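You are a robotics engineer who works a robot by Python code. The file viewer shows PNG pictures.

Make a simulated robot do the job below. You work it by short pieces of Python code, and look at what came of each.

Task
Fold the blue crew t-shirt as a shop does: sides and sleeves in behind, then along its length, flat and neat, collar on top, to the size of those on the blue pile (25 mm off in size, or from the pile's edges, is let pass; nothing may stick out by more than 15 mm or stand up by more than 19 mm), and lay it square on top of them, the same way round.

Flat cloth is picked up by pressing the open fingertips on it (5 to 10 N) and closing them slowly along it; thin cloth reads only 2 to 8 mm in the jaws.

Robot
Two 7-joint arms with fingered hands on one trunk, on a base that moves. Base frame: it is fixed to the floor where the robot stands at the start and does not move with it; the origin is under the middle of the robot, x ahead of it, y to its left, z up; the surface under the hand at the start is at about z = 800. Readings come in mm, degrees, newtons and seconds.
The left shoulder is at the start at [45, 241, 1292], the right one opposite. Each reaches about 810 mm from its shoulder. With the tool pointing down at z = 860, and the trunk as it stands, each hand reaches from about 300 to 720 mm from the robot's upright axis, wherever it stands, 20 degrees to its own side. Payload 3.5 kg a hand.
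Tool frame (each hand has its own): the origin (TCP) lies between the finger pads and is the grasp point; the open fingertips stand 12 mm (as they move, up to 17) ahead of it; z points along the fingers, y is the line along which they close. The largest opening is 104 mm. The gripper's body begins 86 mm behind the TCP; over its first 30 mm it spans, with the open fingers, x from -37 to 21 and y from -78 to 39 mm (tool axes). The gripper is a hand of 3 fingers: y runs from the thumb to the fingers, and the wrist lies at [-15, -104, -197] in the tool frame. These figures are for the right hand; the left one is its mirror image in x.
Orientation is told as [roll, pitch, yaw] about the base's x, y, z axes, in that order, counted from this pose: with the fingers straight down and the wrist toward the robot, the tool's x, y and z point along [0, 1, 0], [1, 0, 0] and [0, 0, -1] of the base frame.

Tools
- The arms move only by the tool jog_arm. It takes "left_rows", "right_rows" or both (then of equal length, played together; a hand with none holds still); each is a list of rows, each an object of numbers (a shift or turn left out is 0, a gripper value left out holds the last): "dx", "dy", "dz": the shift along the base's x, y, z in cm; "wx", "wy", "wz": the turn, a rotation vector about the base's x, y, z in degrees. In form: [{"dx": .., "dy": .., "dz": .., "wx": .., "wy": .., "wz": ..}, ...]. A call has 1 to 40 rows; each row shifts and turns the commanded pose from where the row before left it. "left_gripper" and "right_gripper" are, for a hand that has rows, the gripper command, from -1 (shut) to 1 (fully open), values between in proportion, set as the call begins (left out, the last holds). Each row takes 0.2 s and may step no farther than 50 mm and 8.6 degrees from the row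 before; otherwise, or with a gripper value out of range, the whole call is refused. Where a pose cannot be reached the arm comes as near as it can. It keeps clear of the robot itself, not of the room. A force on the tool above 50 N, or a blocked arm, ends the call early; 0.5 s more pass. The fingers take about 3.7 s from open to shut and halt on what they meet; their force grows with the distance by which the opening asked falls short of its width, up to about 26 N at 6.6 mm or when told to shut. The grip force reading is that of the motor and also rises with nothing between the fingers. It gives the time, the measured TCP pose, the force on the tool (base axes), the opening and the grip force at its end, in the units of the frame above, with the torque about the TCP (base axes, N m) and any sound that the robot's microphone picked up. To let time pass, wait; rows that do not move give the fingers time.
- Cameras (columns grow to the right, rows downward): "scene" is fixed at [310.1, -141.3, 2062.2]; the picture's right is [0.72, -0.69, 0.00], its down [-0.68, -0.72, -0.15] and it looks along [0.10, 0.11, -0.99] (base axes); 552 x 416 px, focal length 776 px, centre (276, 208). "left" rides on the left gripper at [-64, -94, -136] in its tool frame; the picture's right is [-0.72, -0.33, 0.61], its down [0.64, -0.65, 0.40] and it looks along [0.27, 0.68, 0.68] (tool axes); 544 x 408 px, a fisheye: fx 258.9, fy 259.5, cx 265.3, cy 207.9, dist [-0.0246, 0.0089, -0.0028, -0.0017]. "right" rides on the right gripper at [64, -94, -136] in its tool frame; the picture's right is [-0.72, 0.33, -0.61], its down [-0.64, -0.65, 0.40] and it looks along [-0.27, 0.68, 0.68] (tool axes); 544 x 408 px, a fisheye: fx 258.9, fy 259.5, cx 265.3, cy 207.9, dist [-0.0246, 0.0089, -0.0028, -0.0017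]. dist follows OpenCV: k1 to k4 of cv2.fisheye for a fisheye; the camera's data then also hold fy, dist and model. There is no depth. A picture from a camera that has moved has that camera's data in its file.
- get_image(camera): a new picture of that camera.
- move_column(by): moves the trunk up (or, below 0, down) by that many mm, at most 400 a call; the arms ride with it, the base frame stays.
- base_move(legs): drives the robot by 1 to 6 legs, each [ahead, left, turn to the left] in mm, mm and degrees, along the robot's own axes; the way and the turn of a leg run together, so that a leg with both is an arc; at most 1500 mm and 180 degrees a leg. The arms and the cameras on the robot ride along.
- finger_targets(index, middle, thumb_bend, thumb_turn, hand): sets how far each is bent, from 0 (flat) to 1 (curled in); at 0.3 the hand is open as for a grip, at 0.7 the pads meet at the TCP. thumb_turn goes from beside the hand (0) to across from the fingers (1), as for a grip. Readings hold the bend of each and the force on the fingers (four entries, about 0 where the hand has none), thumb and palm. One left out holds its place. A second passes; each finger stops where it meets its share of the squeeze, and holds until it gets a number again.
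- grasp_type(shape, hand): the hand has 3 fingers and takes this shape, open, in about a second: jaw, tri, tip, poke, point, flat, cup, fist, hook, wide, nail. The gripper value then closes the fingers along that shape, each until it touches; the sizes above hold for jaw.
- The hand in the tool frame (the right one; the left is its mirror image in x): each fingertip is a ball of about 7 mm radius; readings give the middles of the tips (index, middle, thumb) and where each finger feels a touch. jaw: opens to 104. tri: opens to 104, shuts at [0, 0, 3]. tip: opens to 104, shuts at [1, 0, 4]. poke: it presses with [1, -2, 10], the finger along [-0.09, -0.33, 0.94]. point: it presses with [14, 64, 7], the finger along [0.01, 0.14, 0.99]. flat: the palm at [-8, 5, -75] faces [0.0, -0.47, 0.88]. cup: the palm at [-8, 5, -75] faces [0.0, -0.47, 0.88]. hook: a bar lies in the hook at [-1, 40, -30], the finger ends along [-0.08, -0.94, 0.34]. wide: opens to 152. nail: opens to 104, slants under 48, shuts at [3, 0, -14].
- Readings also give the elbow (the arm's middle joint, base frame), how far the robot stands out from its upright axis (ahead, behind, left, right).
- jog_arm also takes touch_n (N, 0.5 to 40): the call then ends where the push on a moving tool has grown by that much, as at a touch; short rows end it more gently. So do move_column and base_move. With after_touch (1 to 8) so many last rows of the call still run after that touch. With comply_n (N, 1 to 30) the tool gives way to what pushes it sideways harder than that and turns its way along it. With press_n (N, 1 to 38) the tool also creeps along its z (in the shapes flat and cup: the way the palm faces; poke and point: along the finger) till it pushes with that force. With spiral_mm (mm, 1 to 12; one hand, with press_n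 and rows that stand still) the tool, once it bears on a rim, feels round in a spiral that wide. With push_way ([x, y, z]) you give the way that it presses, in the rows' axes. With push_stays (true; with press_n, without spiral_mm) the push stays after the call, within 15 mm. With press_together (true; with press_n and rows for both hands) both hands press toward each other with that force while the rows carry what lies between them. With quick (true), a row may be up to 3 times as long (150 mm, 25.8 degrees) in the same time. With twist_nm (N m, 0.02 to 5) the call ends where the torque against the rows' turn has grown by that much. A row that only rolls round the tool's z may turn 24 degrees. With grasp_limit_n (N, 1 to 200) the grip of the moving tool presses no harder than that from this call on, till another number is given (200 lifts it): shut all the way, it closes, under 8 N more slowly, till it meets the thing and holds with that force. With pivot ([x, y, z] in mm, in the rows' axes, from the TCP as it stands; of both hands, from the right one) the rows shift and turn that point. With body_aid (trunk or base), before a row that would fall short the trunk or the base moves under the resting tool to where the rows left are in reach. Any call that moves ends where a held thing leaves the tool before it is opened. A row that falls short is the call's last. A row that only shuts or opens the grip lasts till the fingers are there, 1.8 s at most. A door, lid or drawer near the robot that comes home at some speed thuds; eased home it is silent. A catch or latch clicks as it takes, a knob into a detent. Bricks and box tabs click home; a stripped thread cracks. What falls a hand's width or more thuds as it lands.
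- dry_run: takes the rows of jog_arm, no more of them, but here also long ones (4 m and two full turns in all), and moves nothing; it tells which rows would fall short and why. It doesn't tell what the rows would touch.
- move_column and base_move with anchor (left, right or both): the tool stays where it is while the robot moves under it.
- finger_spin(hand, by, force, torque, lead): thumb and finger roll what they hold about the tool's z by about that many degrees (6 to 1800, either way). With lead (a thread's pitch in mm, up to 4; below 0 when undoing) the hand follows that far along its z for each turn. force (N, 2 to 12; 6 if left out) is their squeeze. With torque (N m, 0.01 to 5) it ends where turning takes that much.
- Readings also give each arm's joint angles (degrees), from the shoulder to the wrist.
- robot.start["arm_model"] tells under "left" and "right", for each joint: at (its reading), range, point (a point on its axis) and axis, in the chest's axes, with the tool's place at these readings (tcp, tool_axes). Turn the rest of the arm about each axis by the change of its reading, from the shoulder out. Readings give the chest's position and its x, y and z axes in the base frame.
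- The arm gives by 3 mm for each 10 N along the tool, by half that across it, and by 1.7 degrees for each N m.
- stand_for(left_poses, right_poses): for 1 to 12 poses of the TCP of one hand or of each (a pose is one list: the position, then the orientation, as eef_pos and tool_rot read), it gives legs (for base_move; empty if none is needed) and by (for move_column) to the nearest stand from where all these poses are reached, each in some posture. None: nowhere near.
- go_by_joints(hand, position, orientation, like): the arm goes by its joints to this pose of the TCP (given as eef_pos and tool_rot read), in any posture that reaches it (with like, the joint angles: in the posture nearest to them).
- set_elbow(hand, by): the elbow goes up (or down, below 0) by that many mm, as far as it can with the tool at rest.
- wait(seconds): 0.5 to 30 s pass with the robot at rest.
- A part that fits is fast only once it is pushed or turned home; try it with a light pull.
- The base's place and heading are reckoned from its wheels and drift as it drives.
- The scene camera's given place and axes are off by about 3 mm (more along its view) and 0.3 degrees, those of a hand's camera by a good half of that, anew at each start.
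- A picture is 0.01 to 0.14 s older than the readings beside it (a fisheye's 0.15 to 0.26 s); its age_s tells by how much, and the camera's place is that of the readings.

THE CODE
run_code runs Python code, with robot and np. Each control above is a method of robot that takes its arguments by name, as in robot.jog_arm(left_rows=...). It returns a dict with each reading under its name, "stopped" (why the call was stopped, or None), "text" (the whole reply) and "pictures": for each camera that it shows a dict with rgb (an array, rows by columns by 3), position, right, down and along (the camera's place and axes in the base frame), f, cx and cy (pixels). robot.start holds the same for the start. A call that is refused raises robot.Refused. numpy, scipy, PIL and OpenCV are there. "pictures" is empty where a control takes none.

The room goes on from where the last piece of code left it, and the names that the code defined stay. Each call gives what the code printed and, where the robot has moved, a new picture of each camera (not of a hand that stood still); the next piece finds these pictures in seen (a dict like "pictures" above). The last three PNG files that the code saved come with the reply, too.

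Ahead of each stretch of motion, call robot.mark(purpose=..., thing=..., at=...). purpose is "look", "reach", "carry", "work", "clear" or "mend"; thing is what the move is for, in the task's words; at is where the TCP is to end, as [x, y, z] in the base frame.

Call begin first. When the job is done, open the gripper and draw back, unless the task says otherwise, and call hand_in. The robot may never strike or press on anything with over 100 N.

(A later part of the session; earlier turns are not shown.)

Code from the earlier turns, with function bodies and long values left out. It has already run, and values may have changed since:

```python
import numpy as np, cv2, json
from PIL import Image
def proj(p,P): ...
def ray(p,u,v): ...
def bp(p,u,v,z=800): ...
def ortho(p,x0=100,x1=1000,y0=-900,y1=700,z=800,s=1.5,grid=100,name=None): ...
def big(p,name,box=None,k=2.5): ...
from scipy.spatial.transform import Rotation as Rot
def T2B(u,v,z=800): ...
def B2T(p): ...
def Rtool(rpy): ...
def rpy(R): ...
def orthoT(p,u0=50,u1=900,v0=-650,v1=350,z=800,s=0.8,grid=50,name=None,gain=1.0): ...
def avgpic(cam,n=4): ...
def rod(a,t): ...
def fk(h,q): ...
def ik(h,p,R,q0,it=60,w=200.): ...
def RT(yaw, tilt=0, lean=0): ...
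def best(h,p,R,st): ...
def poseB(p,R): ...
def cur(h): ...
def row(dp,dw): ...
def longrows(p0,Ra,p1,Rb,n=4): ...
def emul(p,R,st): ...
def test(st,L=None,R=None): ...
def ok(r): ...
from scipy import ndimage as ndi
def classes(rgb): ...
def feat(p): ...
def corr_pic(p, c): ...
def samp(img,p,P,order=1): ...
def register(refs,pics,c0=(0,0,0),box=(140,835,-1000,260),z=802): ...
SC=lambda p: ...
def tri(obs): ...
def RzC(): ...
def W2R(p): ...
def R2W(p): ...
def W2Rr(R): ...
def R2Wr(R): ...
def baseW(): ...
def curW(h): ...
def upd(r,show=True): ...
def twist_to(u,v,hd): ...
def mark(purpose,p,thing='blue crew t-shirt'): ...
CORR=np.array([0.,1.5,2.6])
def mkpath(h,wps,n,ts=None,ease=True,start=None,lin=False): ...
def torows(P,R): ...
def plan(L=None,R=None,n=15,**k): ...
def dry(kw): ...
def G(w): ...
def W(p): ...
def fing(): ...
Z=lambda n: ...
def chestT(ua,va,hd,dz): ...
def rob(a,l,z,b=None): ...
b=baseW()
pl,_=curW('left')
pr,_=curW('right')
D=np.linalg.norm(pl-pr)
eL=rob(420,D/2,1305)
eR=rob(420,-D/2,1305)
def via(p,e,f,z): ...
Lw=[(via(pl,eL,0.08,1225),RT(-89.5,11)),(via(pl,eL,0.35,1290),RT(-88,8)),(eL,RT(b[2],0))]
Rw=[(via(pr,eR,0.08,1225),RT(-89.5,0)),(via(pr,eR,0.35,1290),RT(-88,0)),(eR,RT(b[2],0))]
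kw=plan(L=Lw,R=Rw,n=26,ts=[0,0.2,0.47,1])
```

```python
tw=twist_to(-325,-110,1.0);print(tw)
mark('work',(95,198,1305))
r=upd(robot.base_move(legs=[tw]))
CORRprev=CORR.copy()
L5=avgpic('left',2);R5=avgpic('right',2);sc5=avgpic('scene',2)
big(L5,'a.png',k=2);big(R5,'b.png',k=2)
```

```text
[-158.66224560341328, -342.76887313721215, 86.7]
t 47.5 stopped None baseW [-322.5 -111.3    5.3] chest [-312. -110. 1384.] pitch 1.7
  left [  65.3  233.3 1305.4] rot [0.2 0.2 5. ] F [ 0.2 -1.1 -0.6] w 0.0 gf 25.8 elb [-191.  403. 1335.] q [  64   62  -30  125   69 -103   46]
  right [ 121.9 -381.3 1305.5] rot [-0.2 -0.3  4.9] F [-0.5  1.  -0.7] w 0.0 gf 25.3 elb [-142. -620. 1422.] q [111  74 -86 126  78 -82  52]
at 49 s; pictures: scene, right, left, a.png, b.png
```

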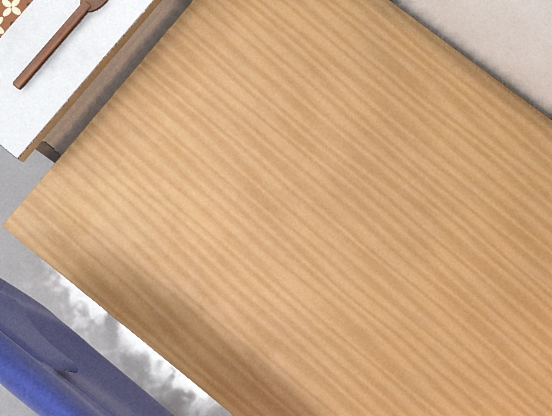

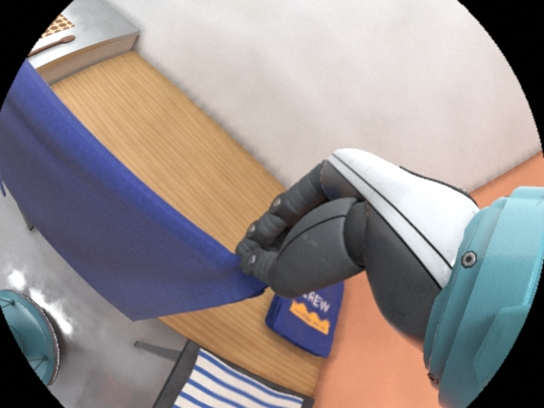

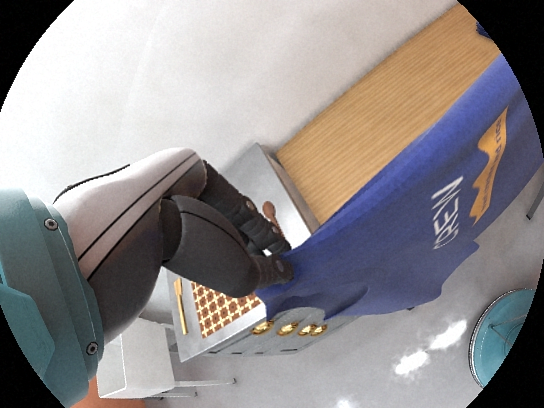

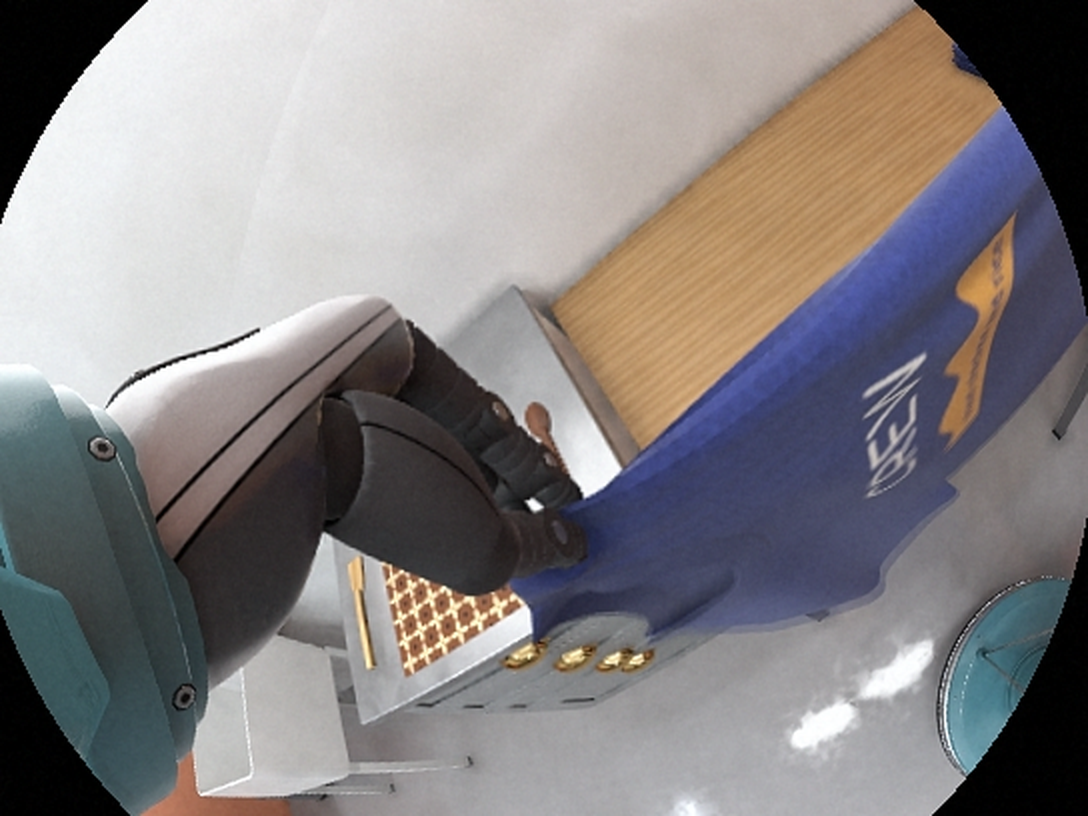

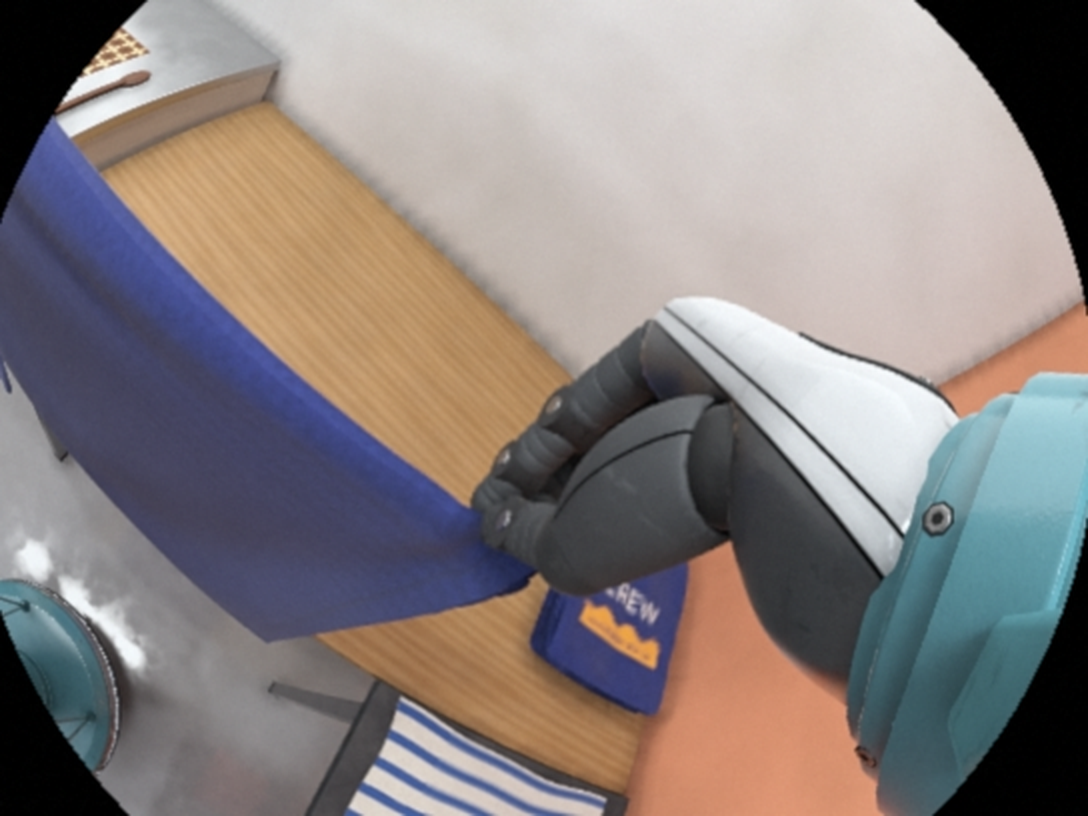

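```python
L5=avgpic('left',2);R5=avgpic('right',2);sc5=avgpic('scene',2)
CORR=np.array([0.,0.,0.])
orthoT(W(L5),-100,950,-1150,450,z=800,s=1.3,name='a.png');orthoT(W(R5),-100,950,-1150,450,z=800,s=1.3,name='b.png');orthoT(SC(sc5),-150,950,-650,550,z=800,s=1.3,name='c.png')
```

```text
at 49 s; pictures: a.png, b.png, c.png
```

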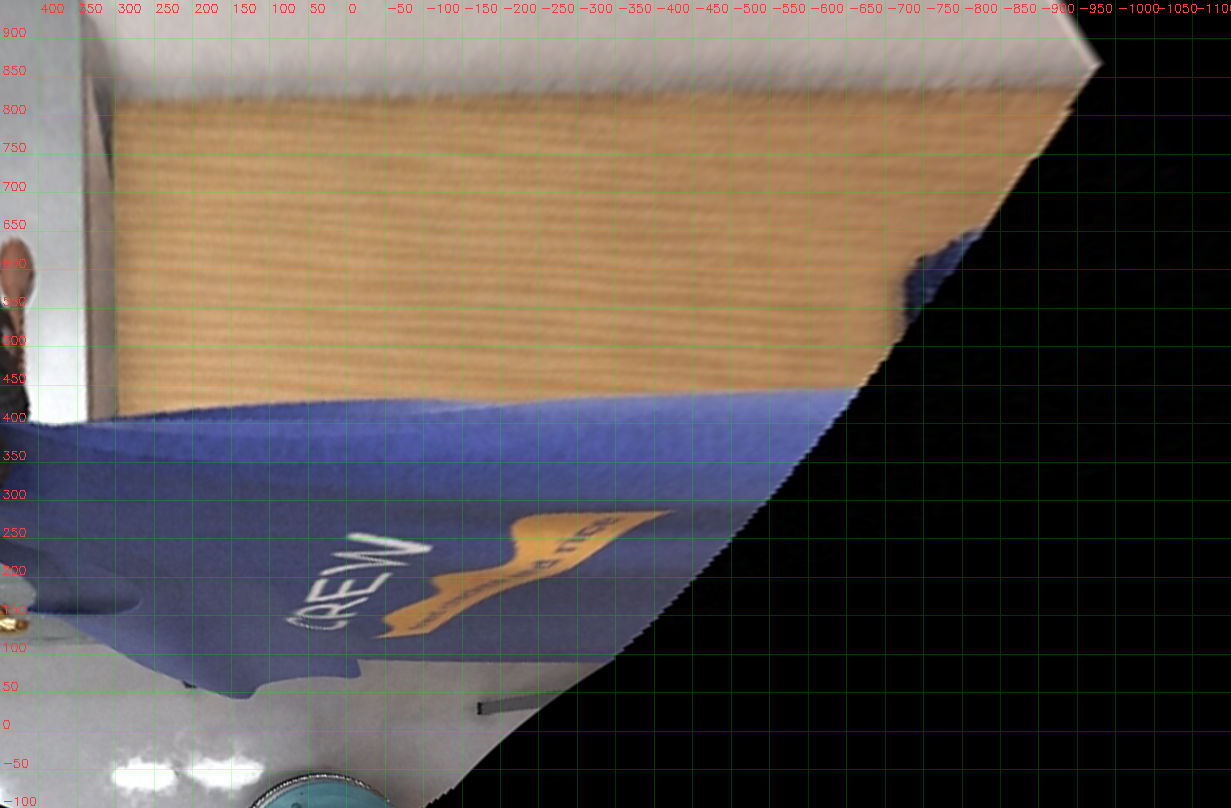

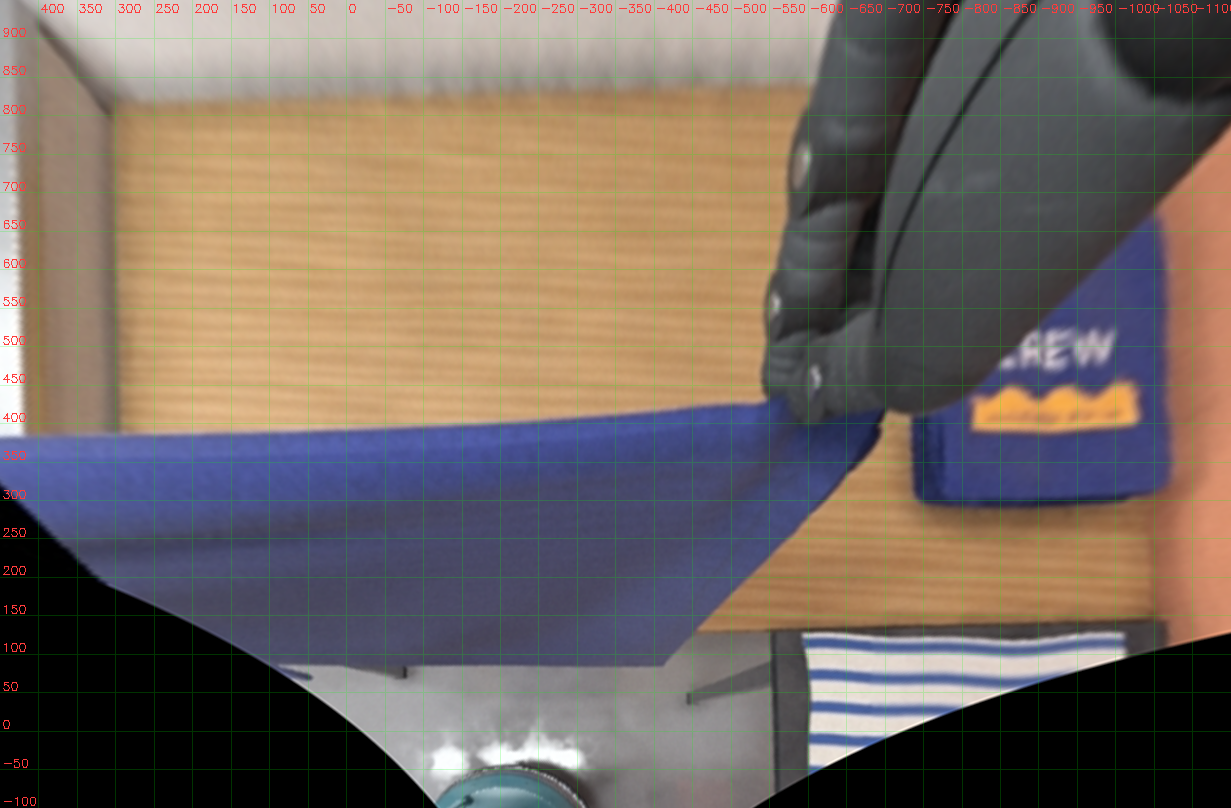

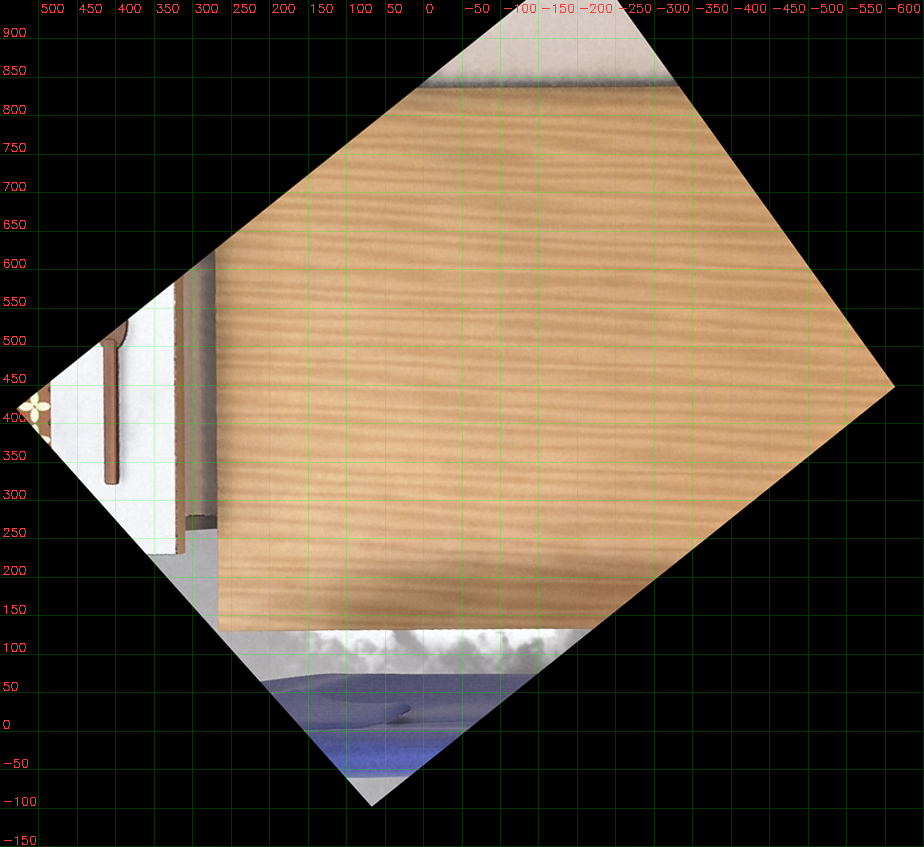

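```python
CORR=np.array([14.6,-19.3,-0.9]);print(baseW())
mark('work',(340,197,1065))
r=upd(robot.move_column(by=-240))
if not r['stopped']:
    tw=twist_to(-80,-118,0.2);print(tw)
    r=upd(robot.base_move(legs=[tw]))
    robot.wait(seconds=0.5)
    sc6=avgpic('scene',2);big(sc6,'a.png',k=2)
```

```text
[-317.03511688 -113.876471      1.8       ]
t 52.6 stopped None baseW [-317.2 -114.1    1.8] chest [-252. -112. 1144.] pitch 10.5
  left [  90.3  205.4 1065.7] rot [0.2 0.4 1.5] F [ 0.2 -1.  -0.8] w 0.0 gf 26.1 elb [-128.  407. 1093.] q [  67   67  -19  136   76 -106   51]
  right [ 109.7 -410.2 1066.1] rot [-0.2 -0.6  1.1] F [ 0.2  0.9 -0.1] w 0.0 gf 26.4 elb [-128. -638. 1135.] q [ 83  77 -40 136  79 -95  54]
[237.06607498926246, -8.079014831374513, -1.5999999999999999]
t 55.1 stopped None baseW [-8.520e+01 -1.202e+02 -1.000e-01] chest [ -21. -118. 1144.] pitch 10.5
  left [ 329.7  190.2 1065.8] rot [0.2 0.2 0. ] F [-0.2 -1.  -0.2] w 0.0 gf 25.9 elb [ 116.  397. 1093.] q [  67   67  -19  136   76 -106   51]
  right [ 332.1 -426.9 1065.9] rot [-0.2 -0.5 -0.4] F [-0.6  1.  -0.1] w 0.0 gf 26.3 elb [  88. -648. 1135.] q [ 83  77 -40 136  79 -95  54]
at 57 s; pictures: scene, right, left, a.png
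```

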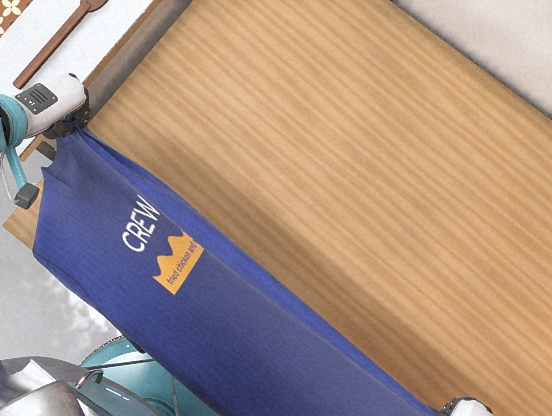

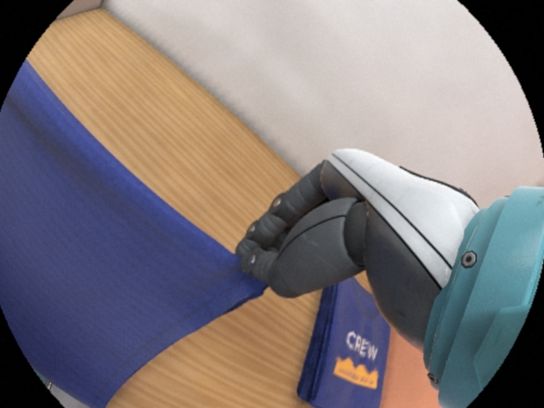

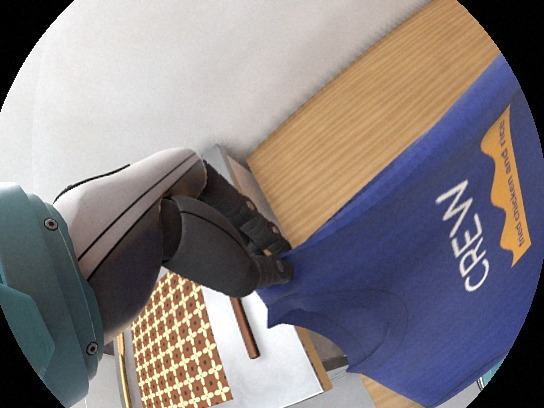

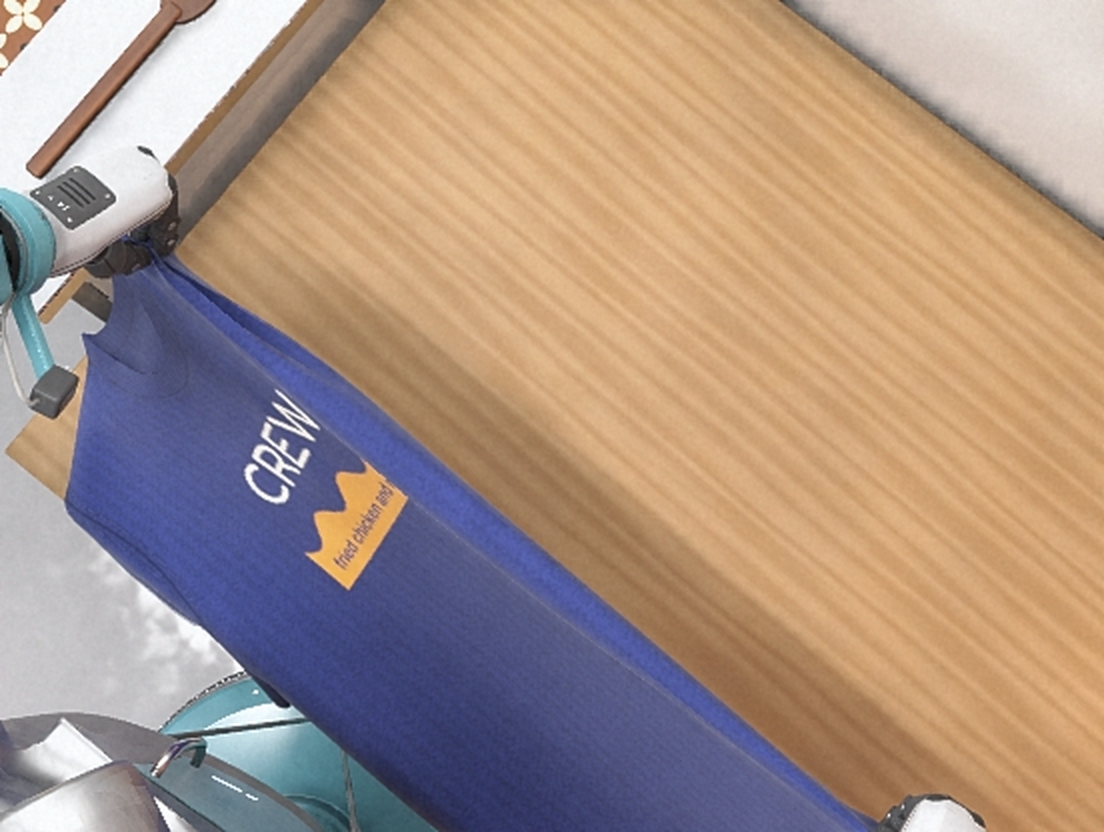

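```python
prof=[(348,1030),(420,968),(500,905),(570,856),(630,830)]
kw=plan(L=[([u,190,z],RT(0)) for u,z in prof],R=[([u,-427,z],RT(0)) for u,z in prof],n=26)
if dry(kw):
    mark('work',(630,190,830))
    r=upd(robot.jog_arm(**kw))
    sc7=avgpic('scene',3);orthoT(SC(sc7),50,850,-620,320,z=806,s=0.75,name='a.png',gain=1.3)
```

```text
left_rows max step 16.5 0.1
right_rows max step 16.6 0.3
every row is in reach
t 62.9 stopped None baseW [-8.490e+01 -1.203e+02 -1.000e-01] chest [ -21. -118. 1143.] pitch 10.5
  left [630.2 189.9 830.6] rot [ 0.2  0.3 -0.1] F [-0.5 -0.1  0.3] w 0.0 gf 25.5 elb [ 250.  240. 1019.] q [ 70  27 -43  52  41 -60  14]
  right [ 630.5 -426.4  830.2] rot [ 0.2 -0.1  0. ] F [-0.3  0.8  0. ] w 0.0 gf 25.8 elb [ 251. -493. 1037.] q [ 75  31 -58  53  51 -55  19]
at 63 s; pictures: scene, right, left, a.png
```

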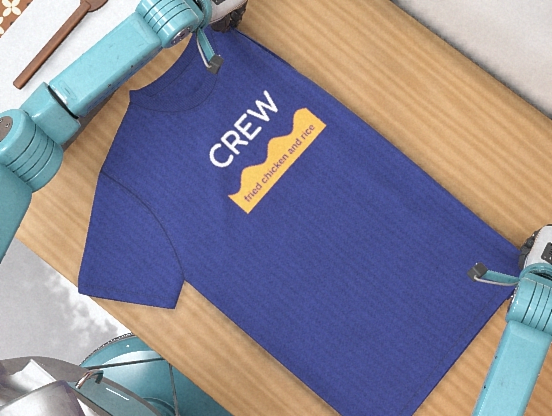

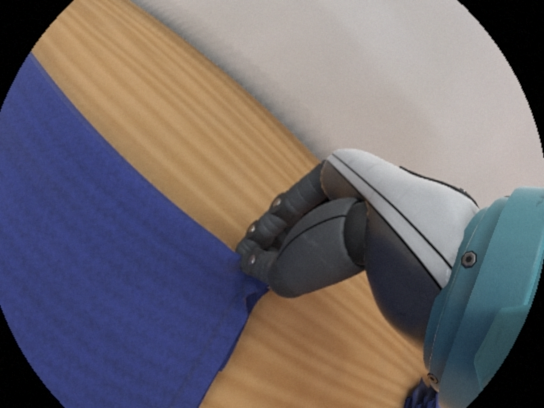

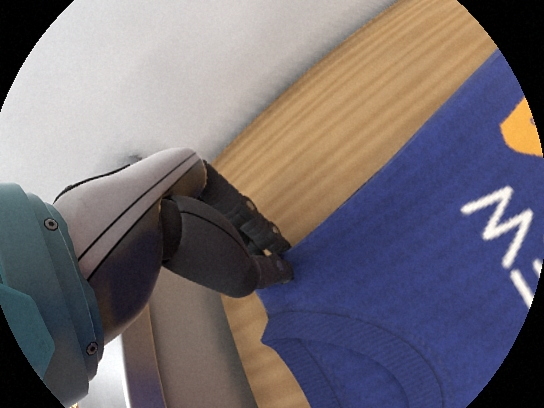

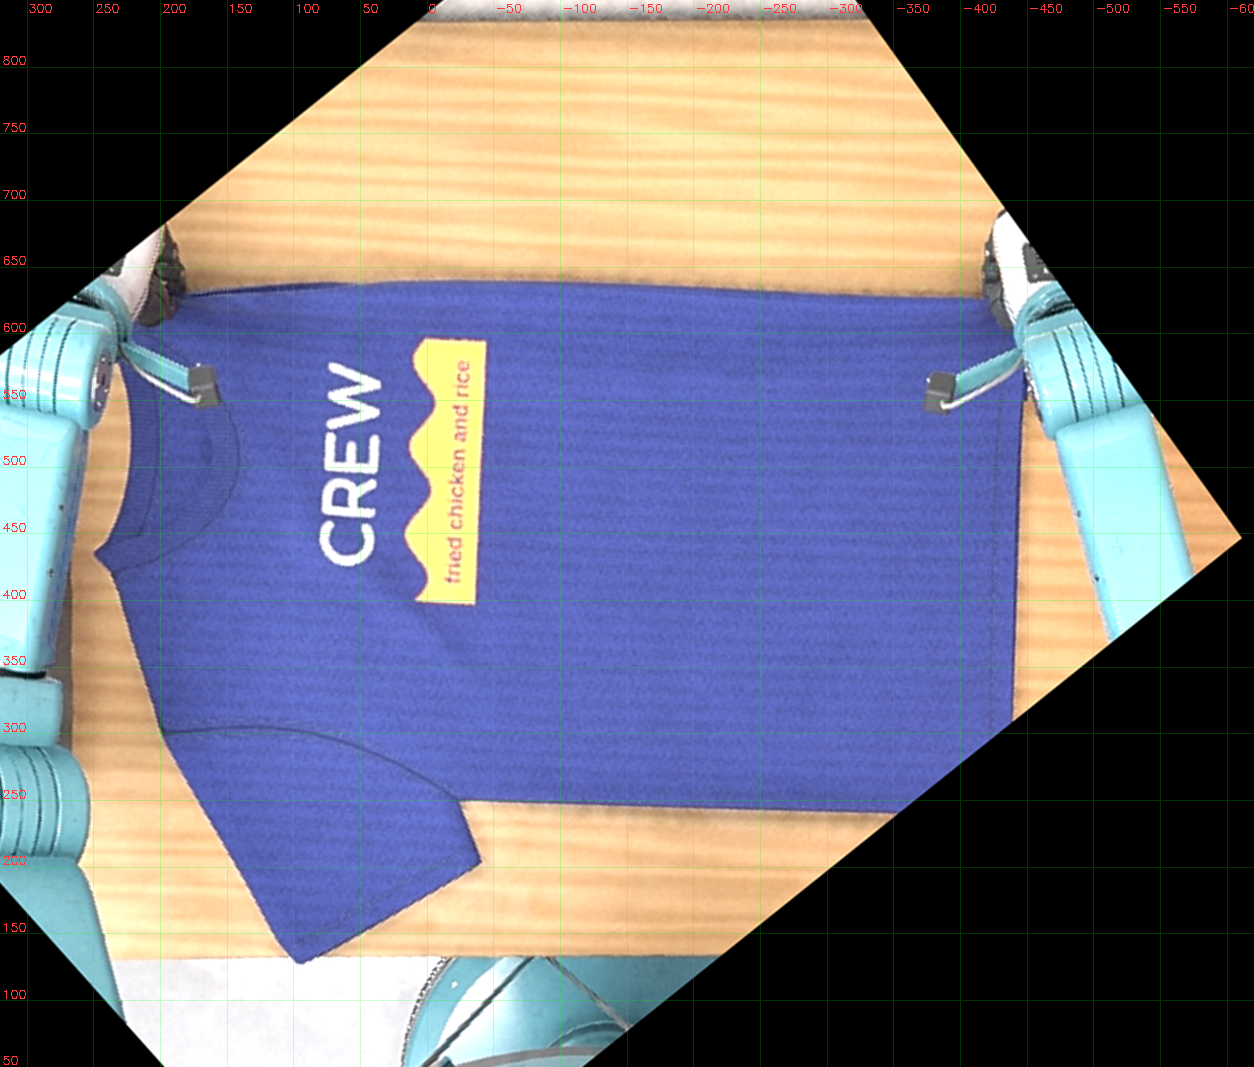

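```python
def bigg(p,name,box=None,k=3,g=1.6):
    rgb=np.clip(255*(p['rgb']/255.*g)**0.9,0,255).astype(np.uint8);big(rgb,name,box,k)
L7=avgpic('left',4);R7=avgpic('right',4)
bigg(L7,'a.png',(200,130,480,408),3.5);bigg(R7,'b.png',(100,160,340,408),4)
def relief(p,name,box,z=806,s=0.75,lo=0.8,hi=1.2,sg=2):
    im=orthoT(p,*box,z=z,s=s,grid=0).astype(float);b=ndi.gaussian_filter(im[...,2],sg)
    m=(im[...,2]-im[...,0])>30;md=np.median(b[m])
    g=np.clip((b/md-lo)/(hi-lo),0,1)*255;out=np.where(m[...,None],g[...,None]*np.ones(3),im*0.6).astype(np.uint8)
    for x in range(int(np.ceil(box[0]/50)*50),int(box[1]),50): cv2.putText(out,str(x),(2,int((box[1]-x)/s)+4),0,0.4,(255,60,60),1)
    for y in range(int(np.ceil(box[2]/50)*50),int(box[3]),50): cv2.putText(out,str(y),(int((box[3]-y)/s)-10,12),0,0.4,(255,60,60),1)
    Image.fromarray(out).save(name)
sc7=avgpic('scene',8);relief(SC(sc7),'c.png',(100,700,-520,300))
```

```text
at 63 s; pictures: a.png, b.png, c.png
```

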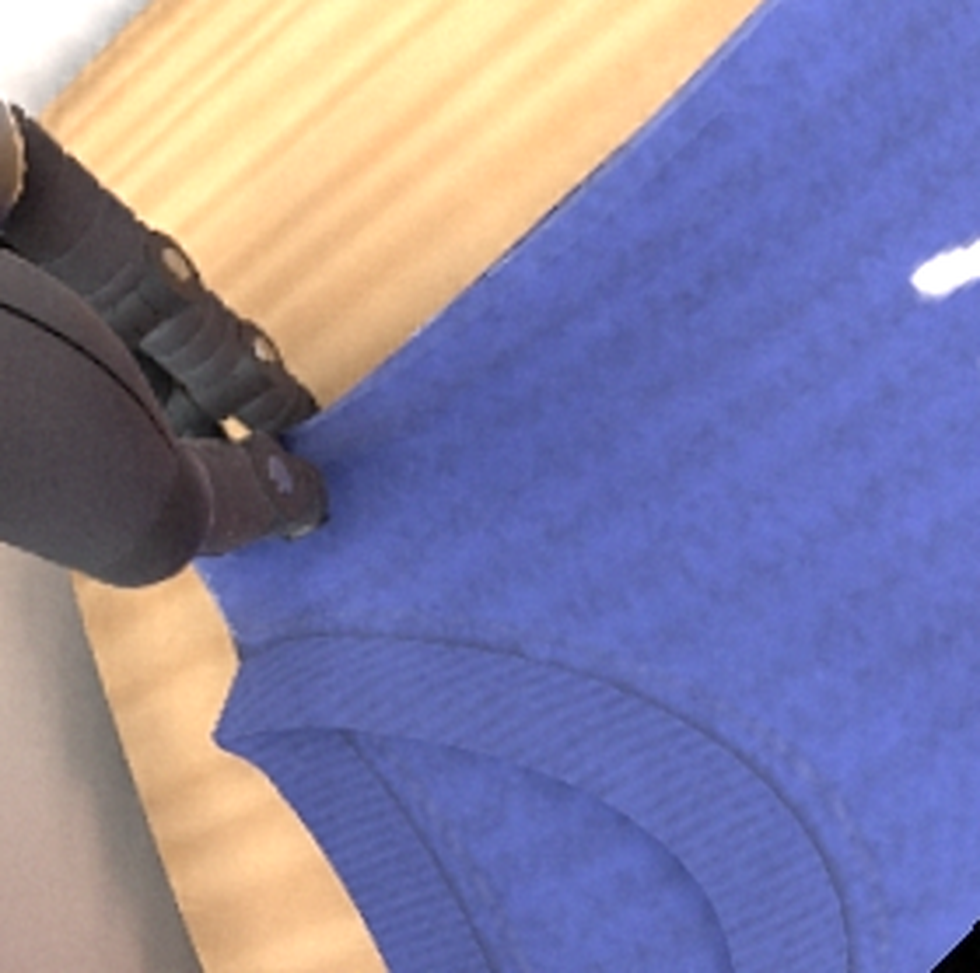

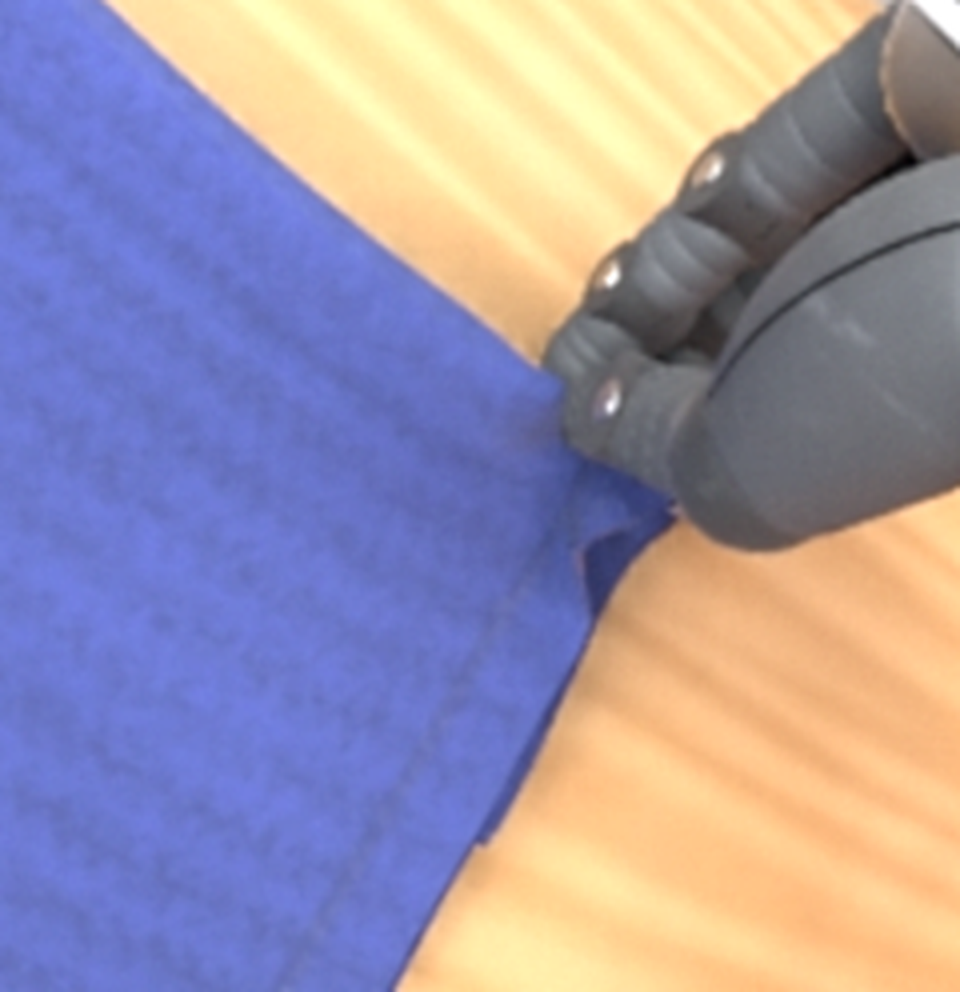

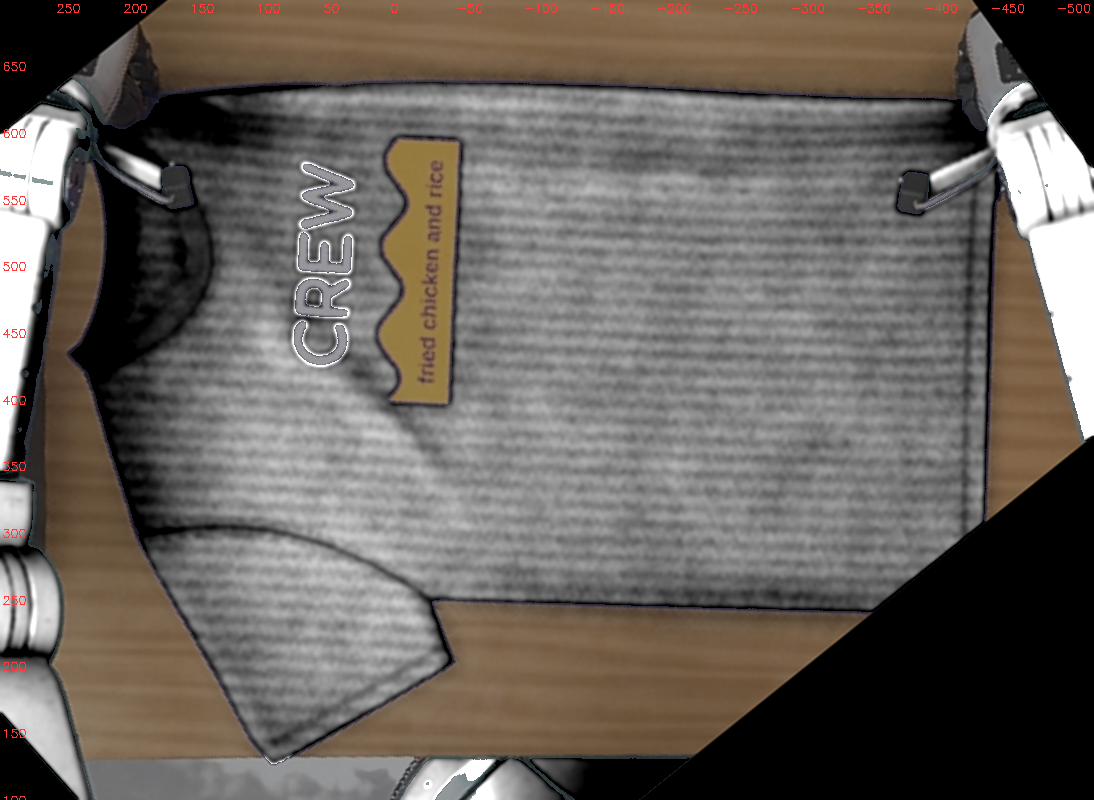

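```python
kw=plan(L=[([636,190,822],RT(0))],R=[([639,-427,822],RT(0))],n=3)
r=upd(robot.jog_arm(**kw))
mark('clear',(640,190,870))
r=upd(robot.jog_arm(left_rows=Z(4),right_rows=Z(4),left_gripper=G(26),right_gripper=G(26)))
kw=plan(L=[([641,190,845],RT(0)),([620,190,890],RT(0))],R=[([644,-427,845],RT(0)),([620,-425,890],RT(0))],n=7)
r=upd(robot.jog_arm(**kw))
sc8=avgpic('scene',8);orthoT(SC(sc8),50,850,-620,320,z=806,s=0.75,name='a.png',gain=1.3)
L8=avgpic('left',3);R8=avgpic('right',3);bigg(L8,'b.png',(200,100,544,408),3);bigg(R8,'c.png',(0,100,344,408),3)
```

```text
left_rows max step 3.5 0.1
right_rows max step 3.9 0.1
t 64.6 stopped None baseW [-8.490e+01 -1.203e+02 -1.000e-01] chest [ -21. -118. 1143.] pitch 10.5
  left [635.9 190.3 822.3] rot [-0.2  0.  -0.1] F [-0.4 -0.6  0.8] w 0.0 gf 25.7 elb [ 253.  234. 1019.] q [ 71  25 -43  48  42 -58  12]
  right [ 638.6 -427.4  821.4] rot [-0.5  0.  -0.1] F [-0.6  0.7  1.3] w 0.0 gf 26.1 elb [ 258. -480. 1038.] q [ 76  28 -58  47  51 -53  17]
t 66.6 stopped None baseW [-8.490e+01 -1.203e+02 -1.000e-01] chest [ -21. -118. 1143.] pitch 10.5
  left [635.8 190.4 821.3] rot [-0.2  0.   0. ] F [0.2 0.2 1. ] w 25.2 gf 0.1 elb [ 253.  234. 1019.] q [ 71  25 -43  48  42 -57  12]
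  right [ 638.7 -427.7  821. ] rot [-0.5  0.   0. ] F [-0.4  0.4  1. ] w 27.6 gf 0.1 elb [ 258. -480. 1038.] q [ 76  28 -58  47  51 -53  17]
left_rows max step 13.6 0.1
right_rows max step 14.0 0.2
t 69.1 stopped None baseW [-8.490e+01 -1.203e+02 -1.000e-01] chest [ -21. -118. 1143.] pitch 10.6
  left [620.4 189.8 890.4] rot [-0.1 -0.2  0. ] F [0.1 0.2 0.4] w 25.2 gf 0.0 elb [ 247.  262. 1035.] q [ 73  31 -43  62  43 -69  17]
  right [ 620.5 -424.2  891.3] rot [0.2 0.  0.1] F [ 0.1 -0.   0. ] w 27.6 gf 0.1 elb [ 248. -514. 1060.] q [ 79  36 -58  63  52 -64  23]
at 69 s; pictures: scene, right, left, a.png, b.png, c.png
```

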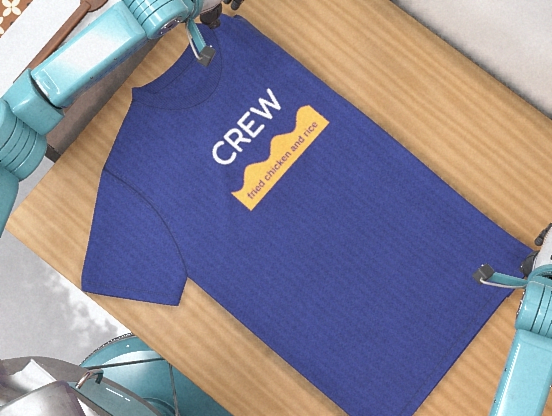

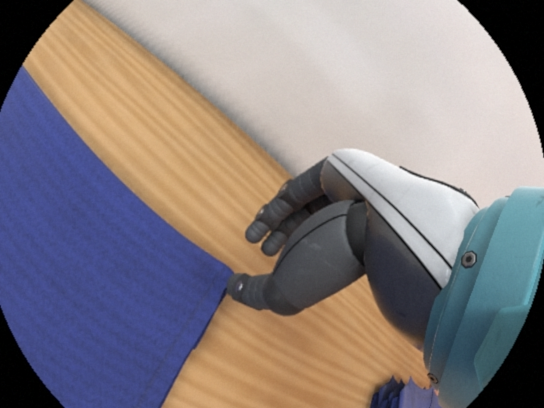

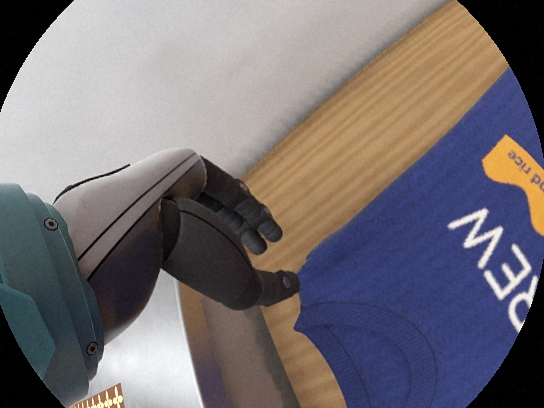

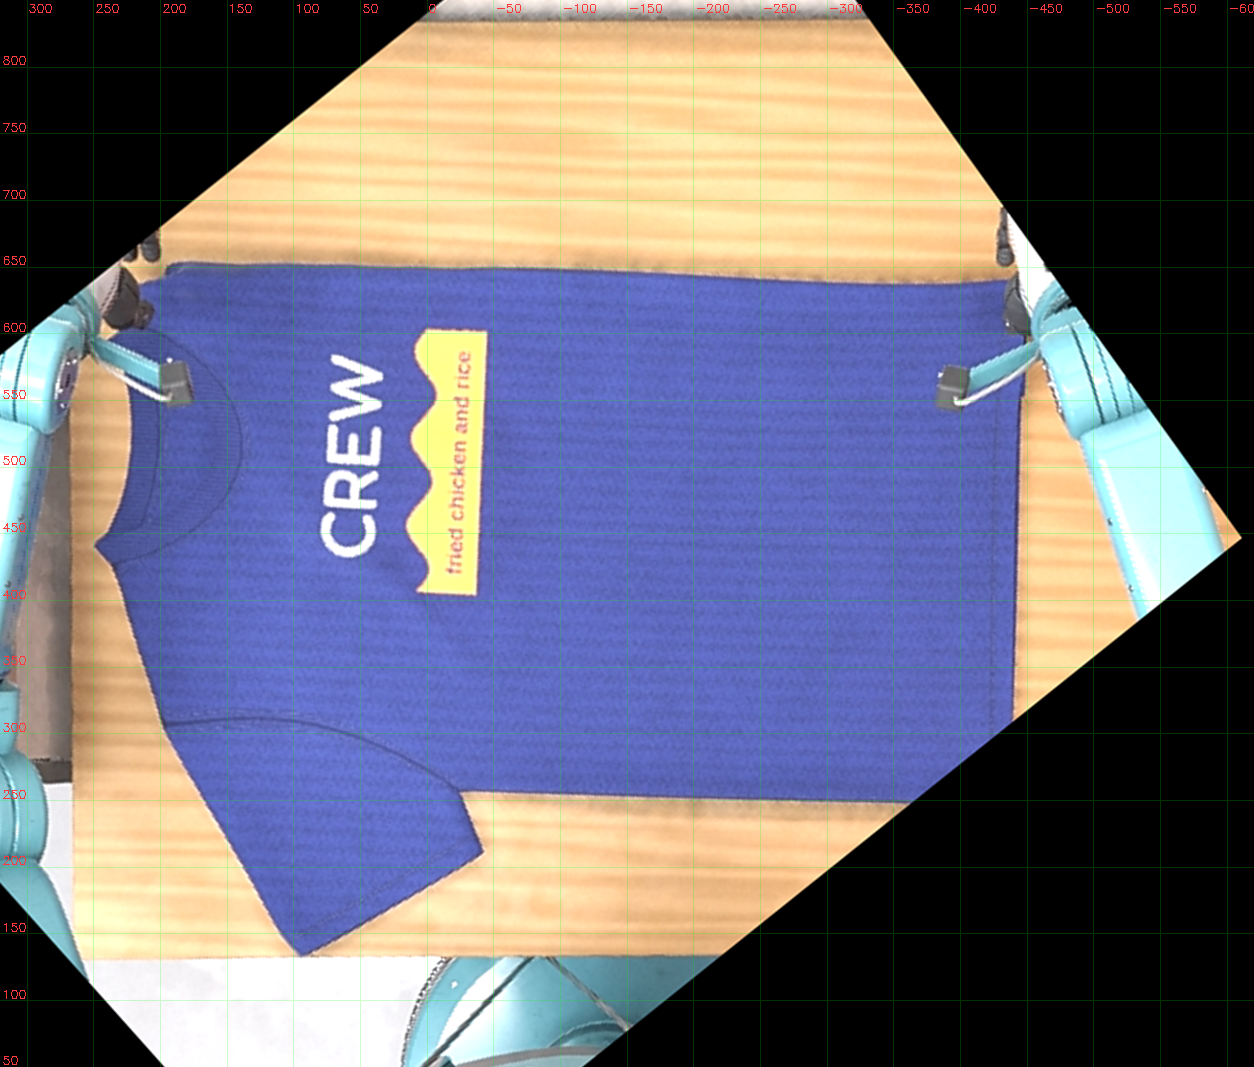

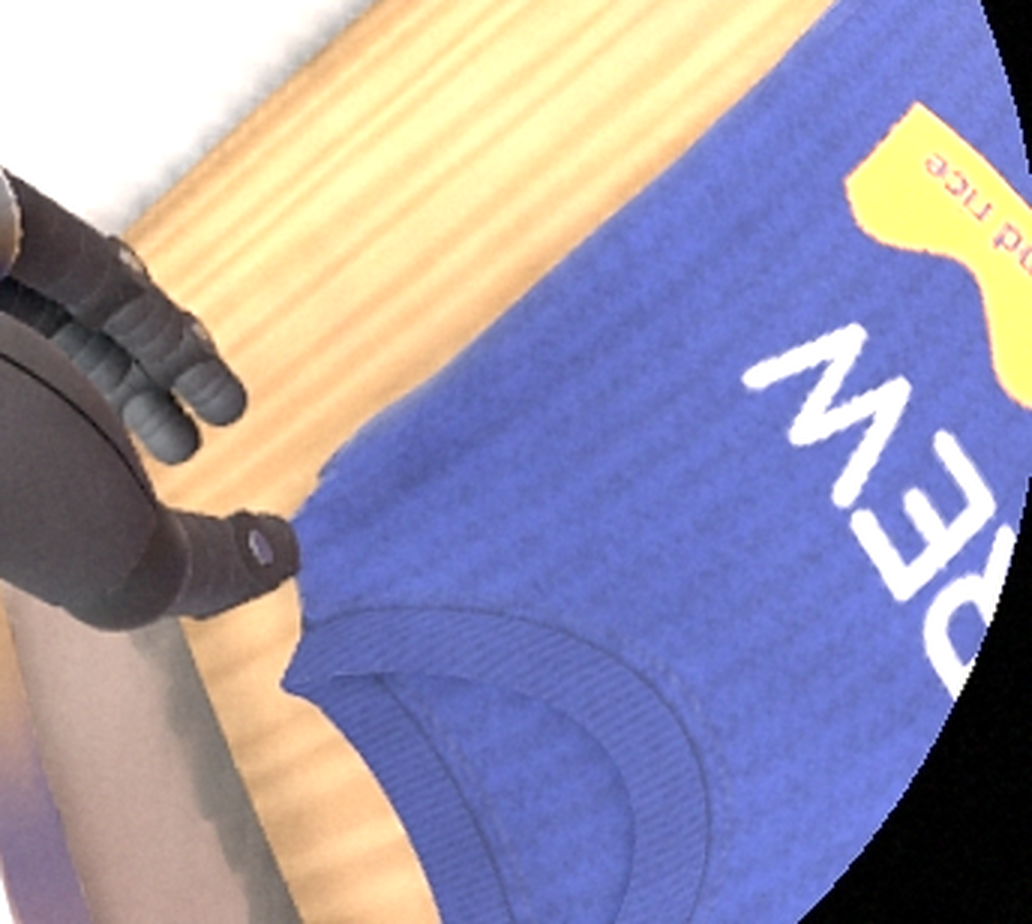

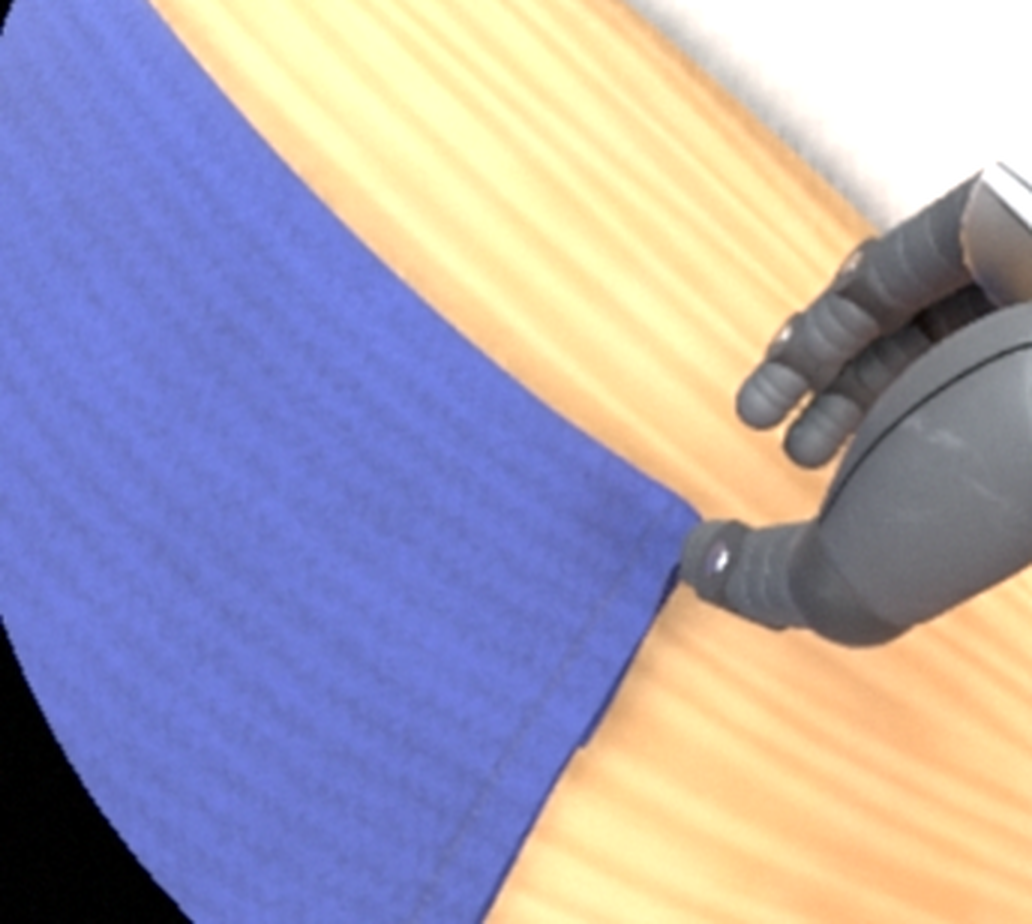

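```python
refs=[SC(sc8)]
for z in (804,808):
    print(z,register(refs,[L8],CORR,box=(300,700,-400,200),z=z),register(refs,[R8],CORR,box=(300,700,-460,100),z=z))
kw=plan(L=[([382,192,875],RT(-1.4))],R=[([367,-417,875],RT(-1.4))],n=10)
if dry(kw):
    mark('reach',(382,192,815))
    r=upd(robot.jog_arm(**kw,left_gripper=G(56),right_gripper=G(56)))
    L9=avgpic('left',3);R9=avgpic('right',3);sc9=avgpic('scene',4)
    a=orthoT(W(L9),200,700,-50,300,z=804,s=0.6,gain=1.3);b=orthoT(W(R9),200,700,-520,-170,z=804,s=0.6,gain=1.3)
    Image.fromarray(np.hstack([a,b])).save('a.png')
    orthoT(SC(sc9),100,750,-620,320,z=806,s=0.75,name='b.png',gain=1.3)
```

```text
804 (array([  8.35351071, -19.65435471,  -0.81274877]), np.float64(1.4120161689623367)) (array([  8.01322732, -15.1414919 ,  -1.36958885]), np.float64(0.1461303133808507))
808 (array([  9.68894732, -22.2037584 ,  -0.86584219]), np.float64(0.7984499883161735)) (array([  9.08269083, -15.69743291,  -1.3776732 ]), np.float64(0.08496036633407533))
left_rows max step 29.2 0.2
right_rows max step 31.0 0.2
every row is in reach
t 71.6 stopped None baseW [-8.490e+01 -1.203e+02 -1.000e-01] chest [ -20. -118. 1143.] pitch 10.6
  left [382.  191.2 874.9] rot [-0.1  0.1 -1.3] F [0.6 0.3 0.1] w 54.2 gf 0.1 elb [  74.  398. 1041.] q [ 37  69 -33 129  45 -73  49]
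  right [ 366.7 -417.7  874.4] rot [ 0.1 -0.1 -1.6] F [-0.1 -0.1  0. ] w 54.2 gf 0.1 elb [  82. -644. 1080.] q [ 55  75 -56 134  43 -71  63]
at 72 s; pictures: scene, right, left, a.png, b.png
```

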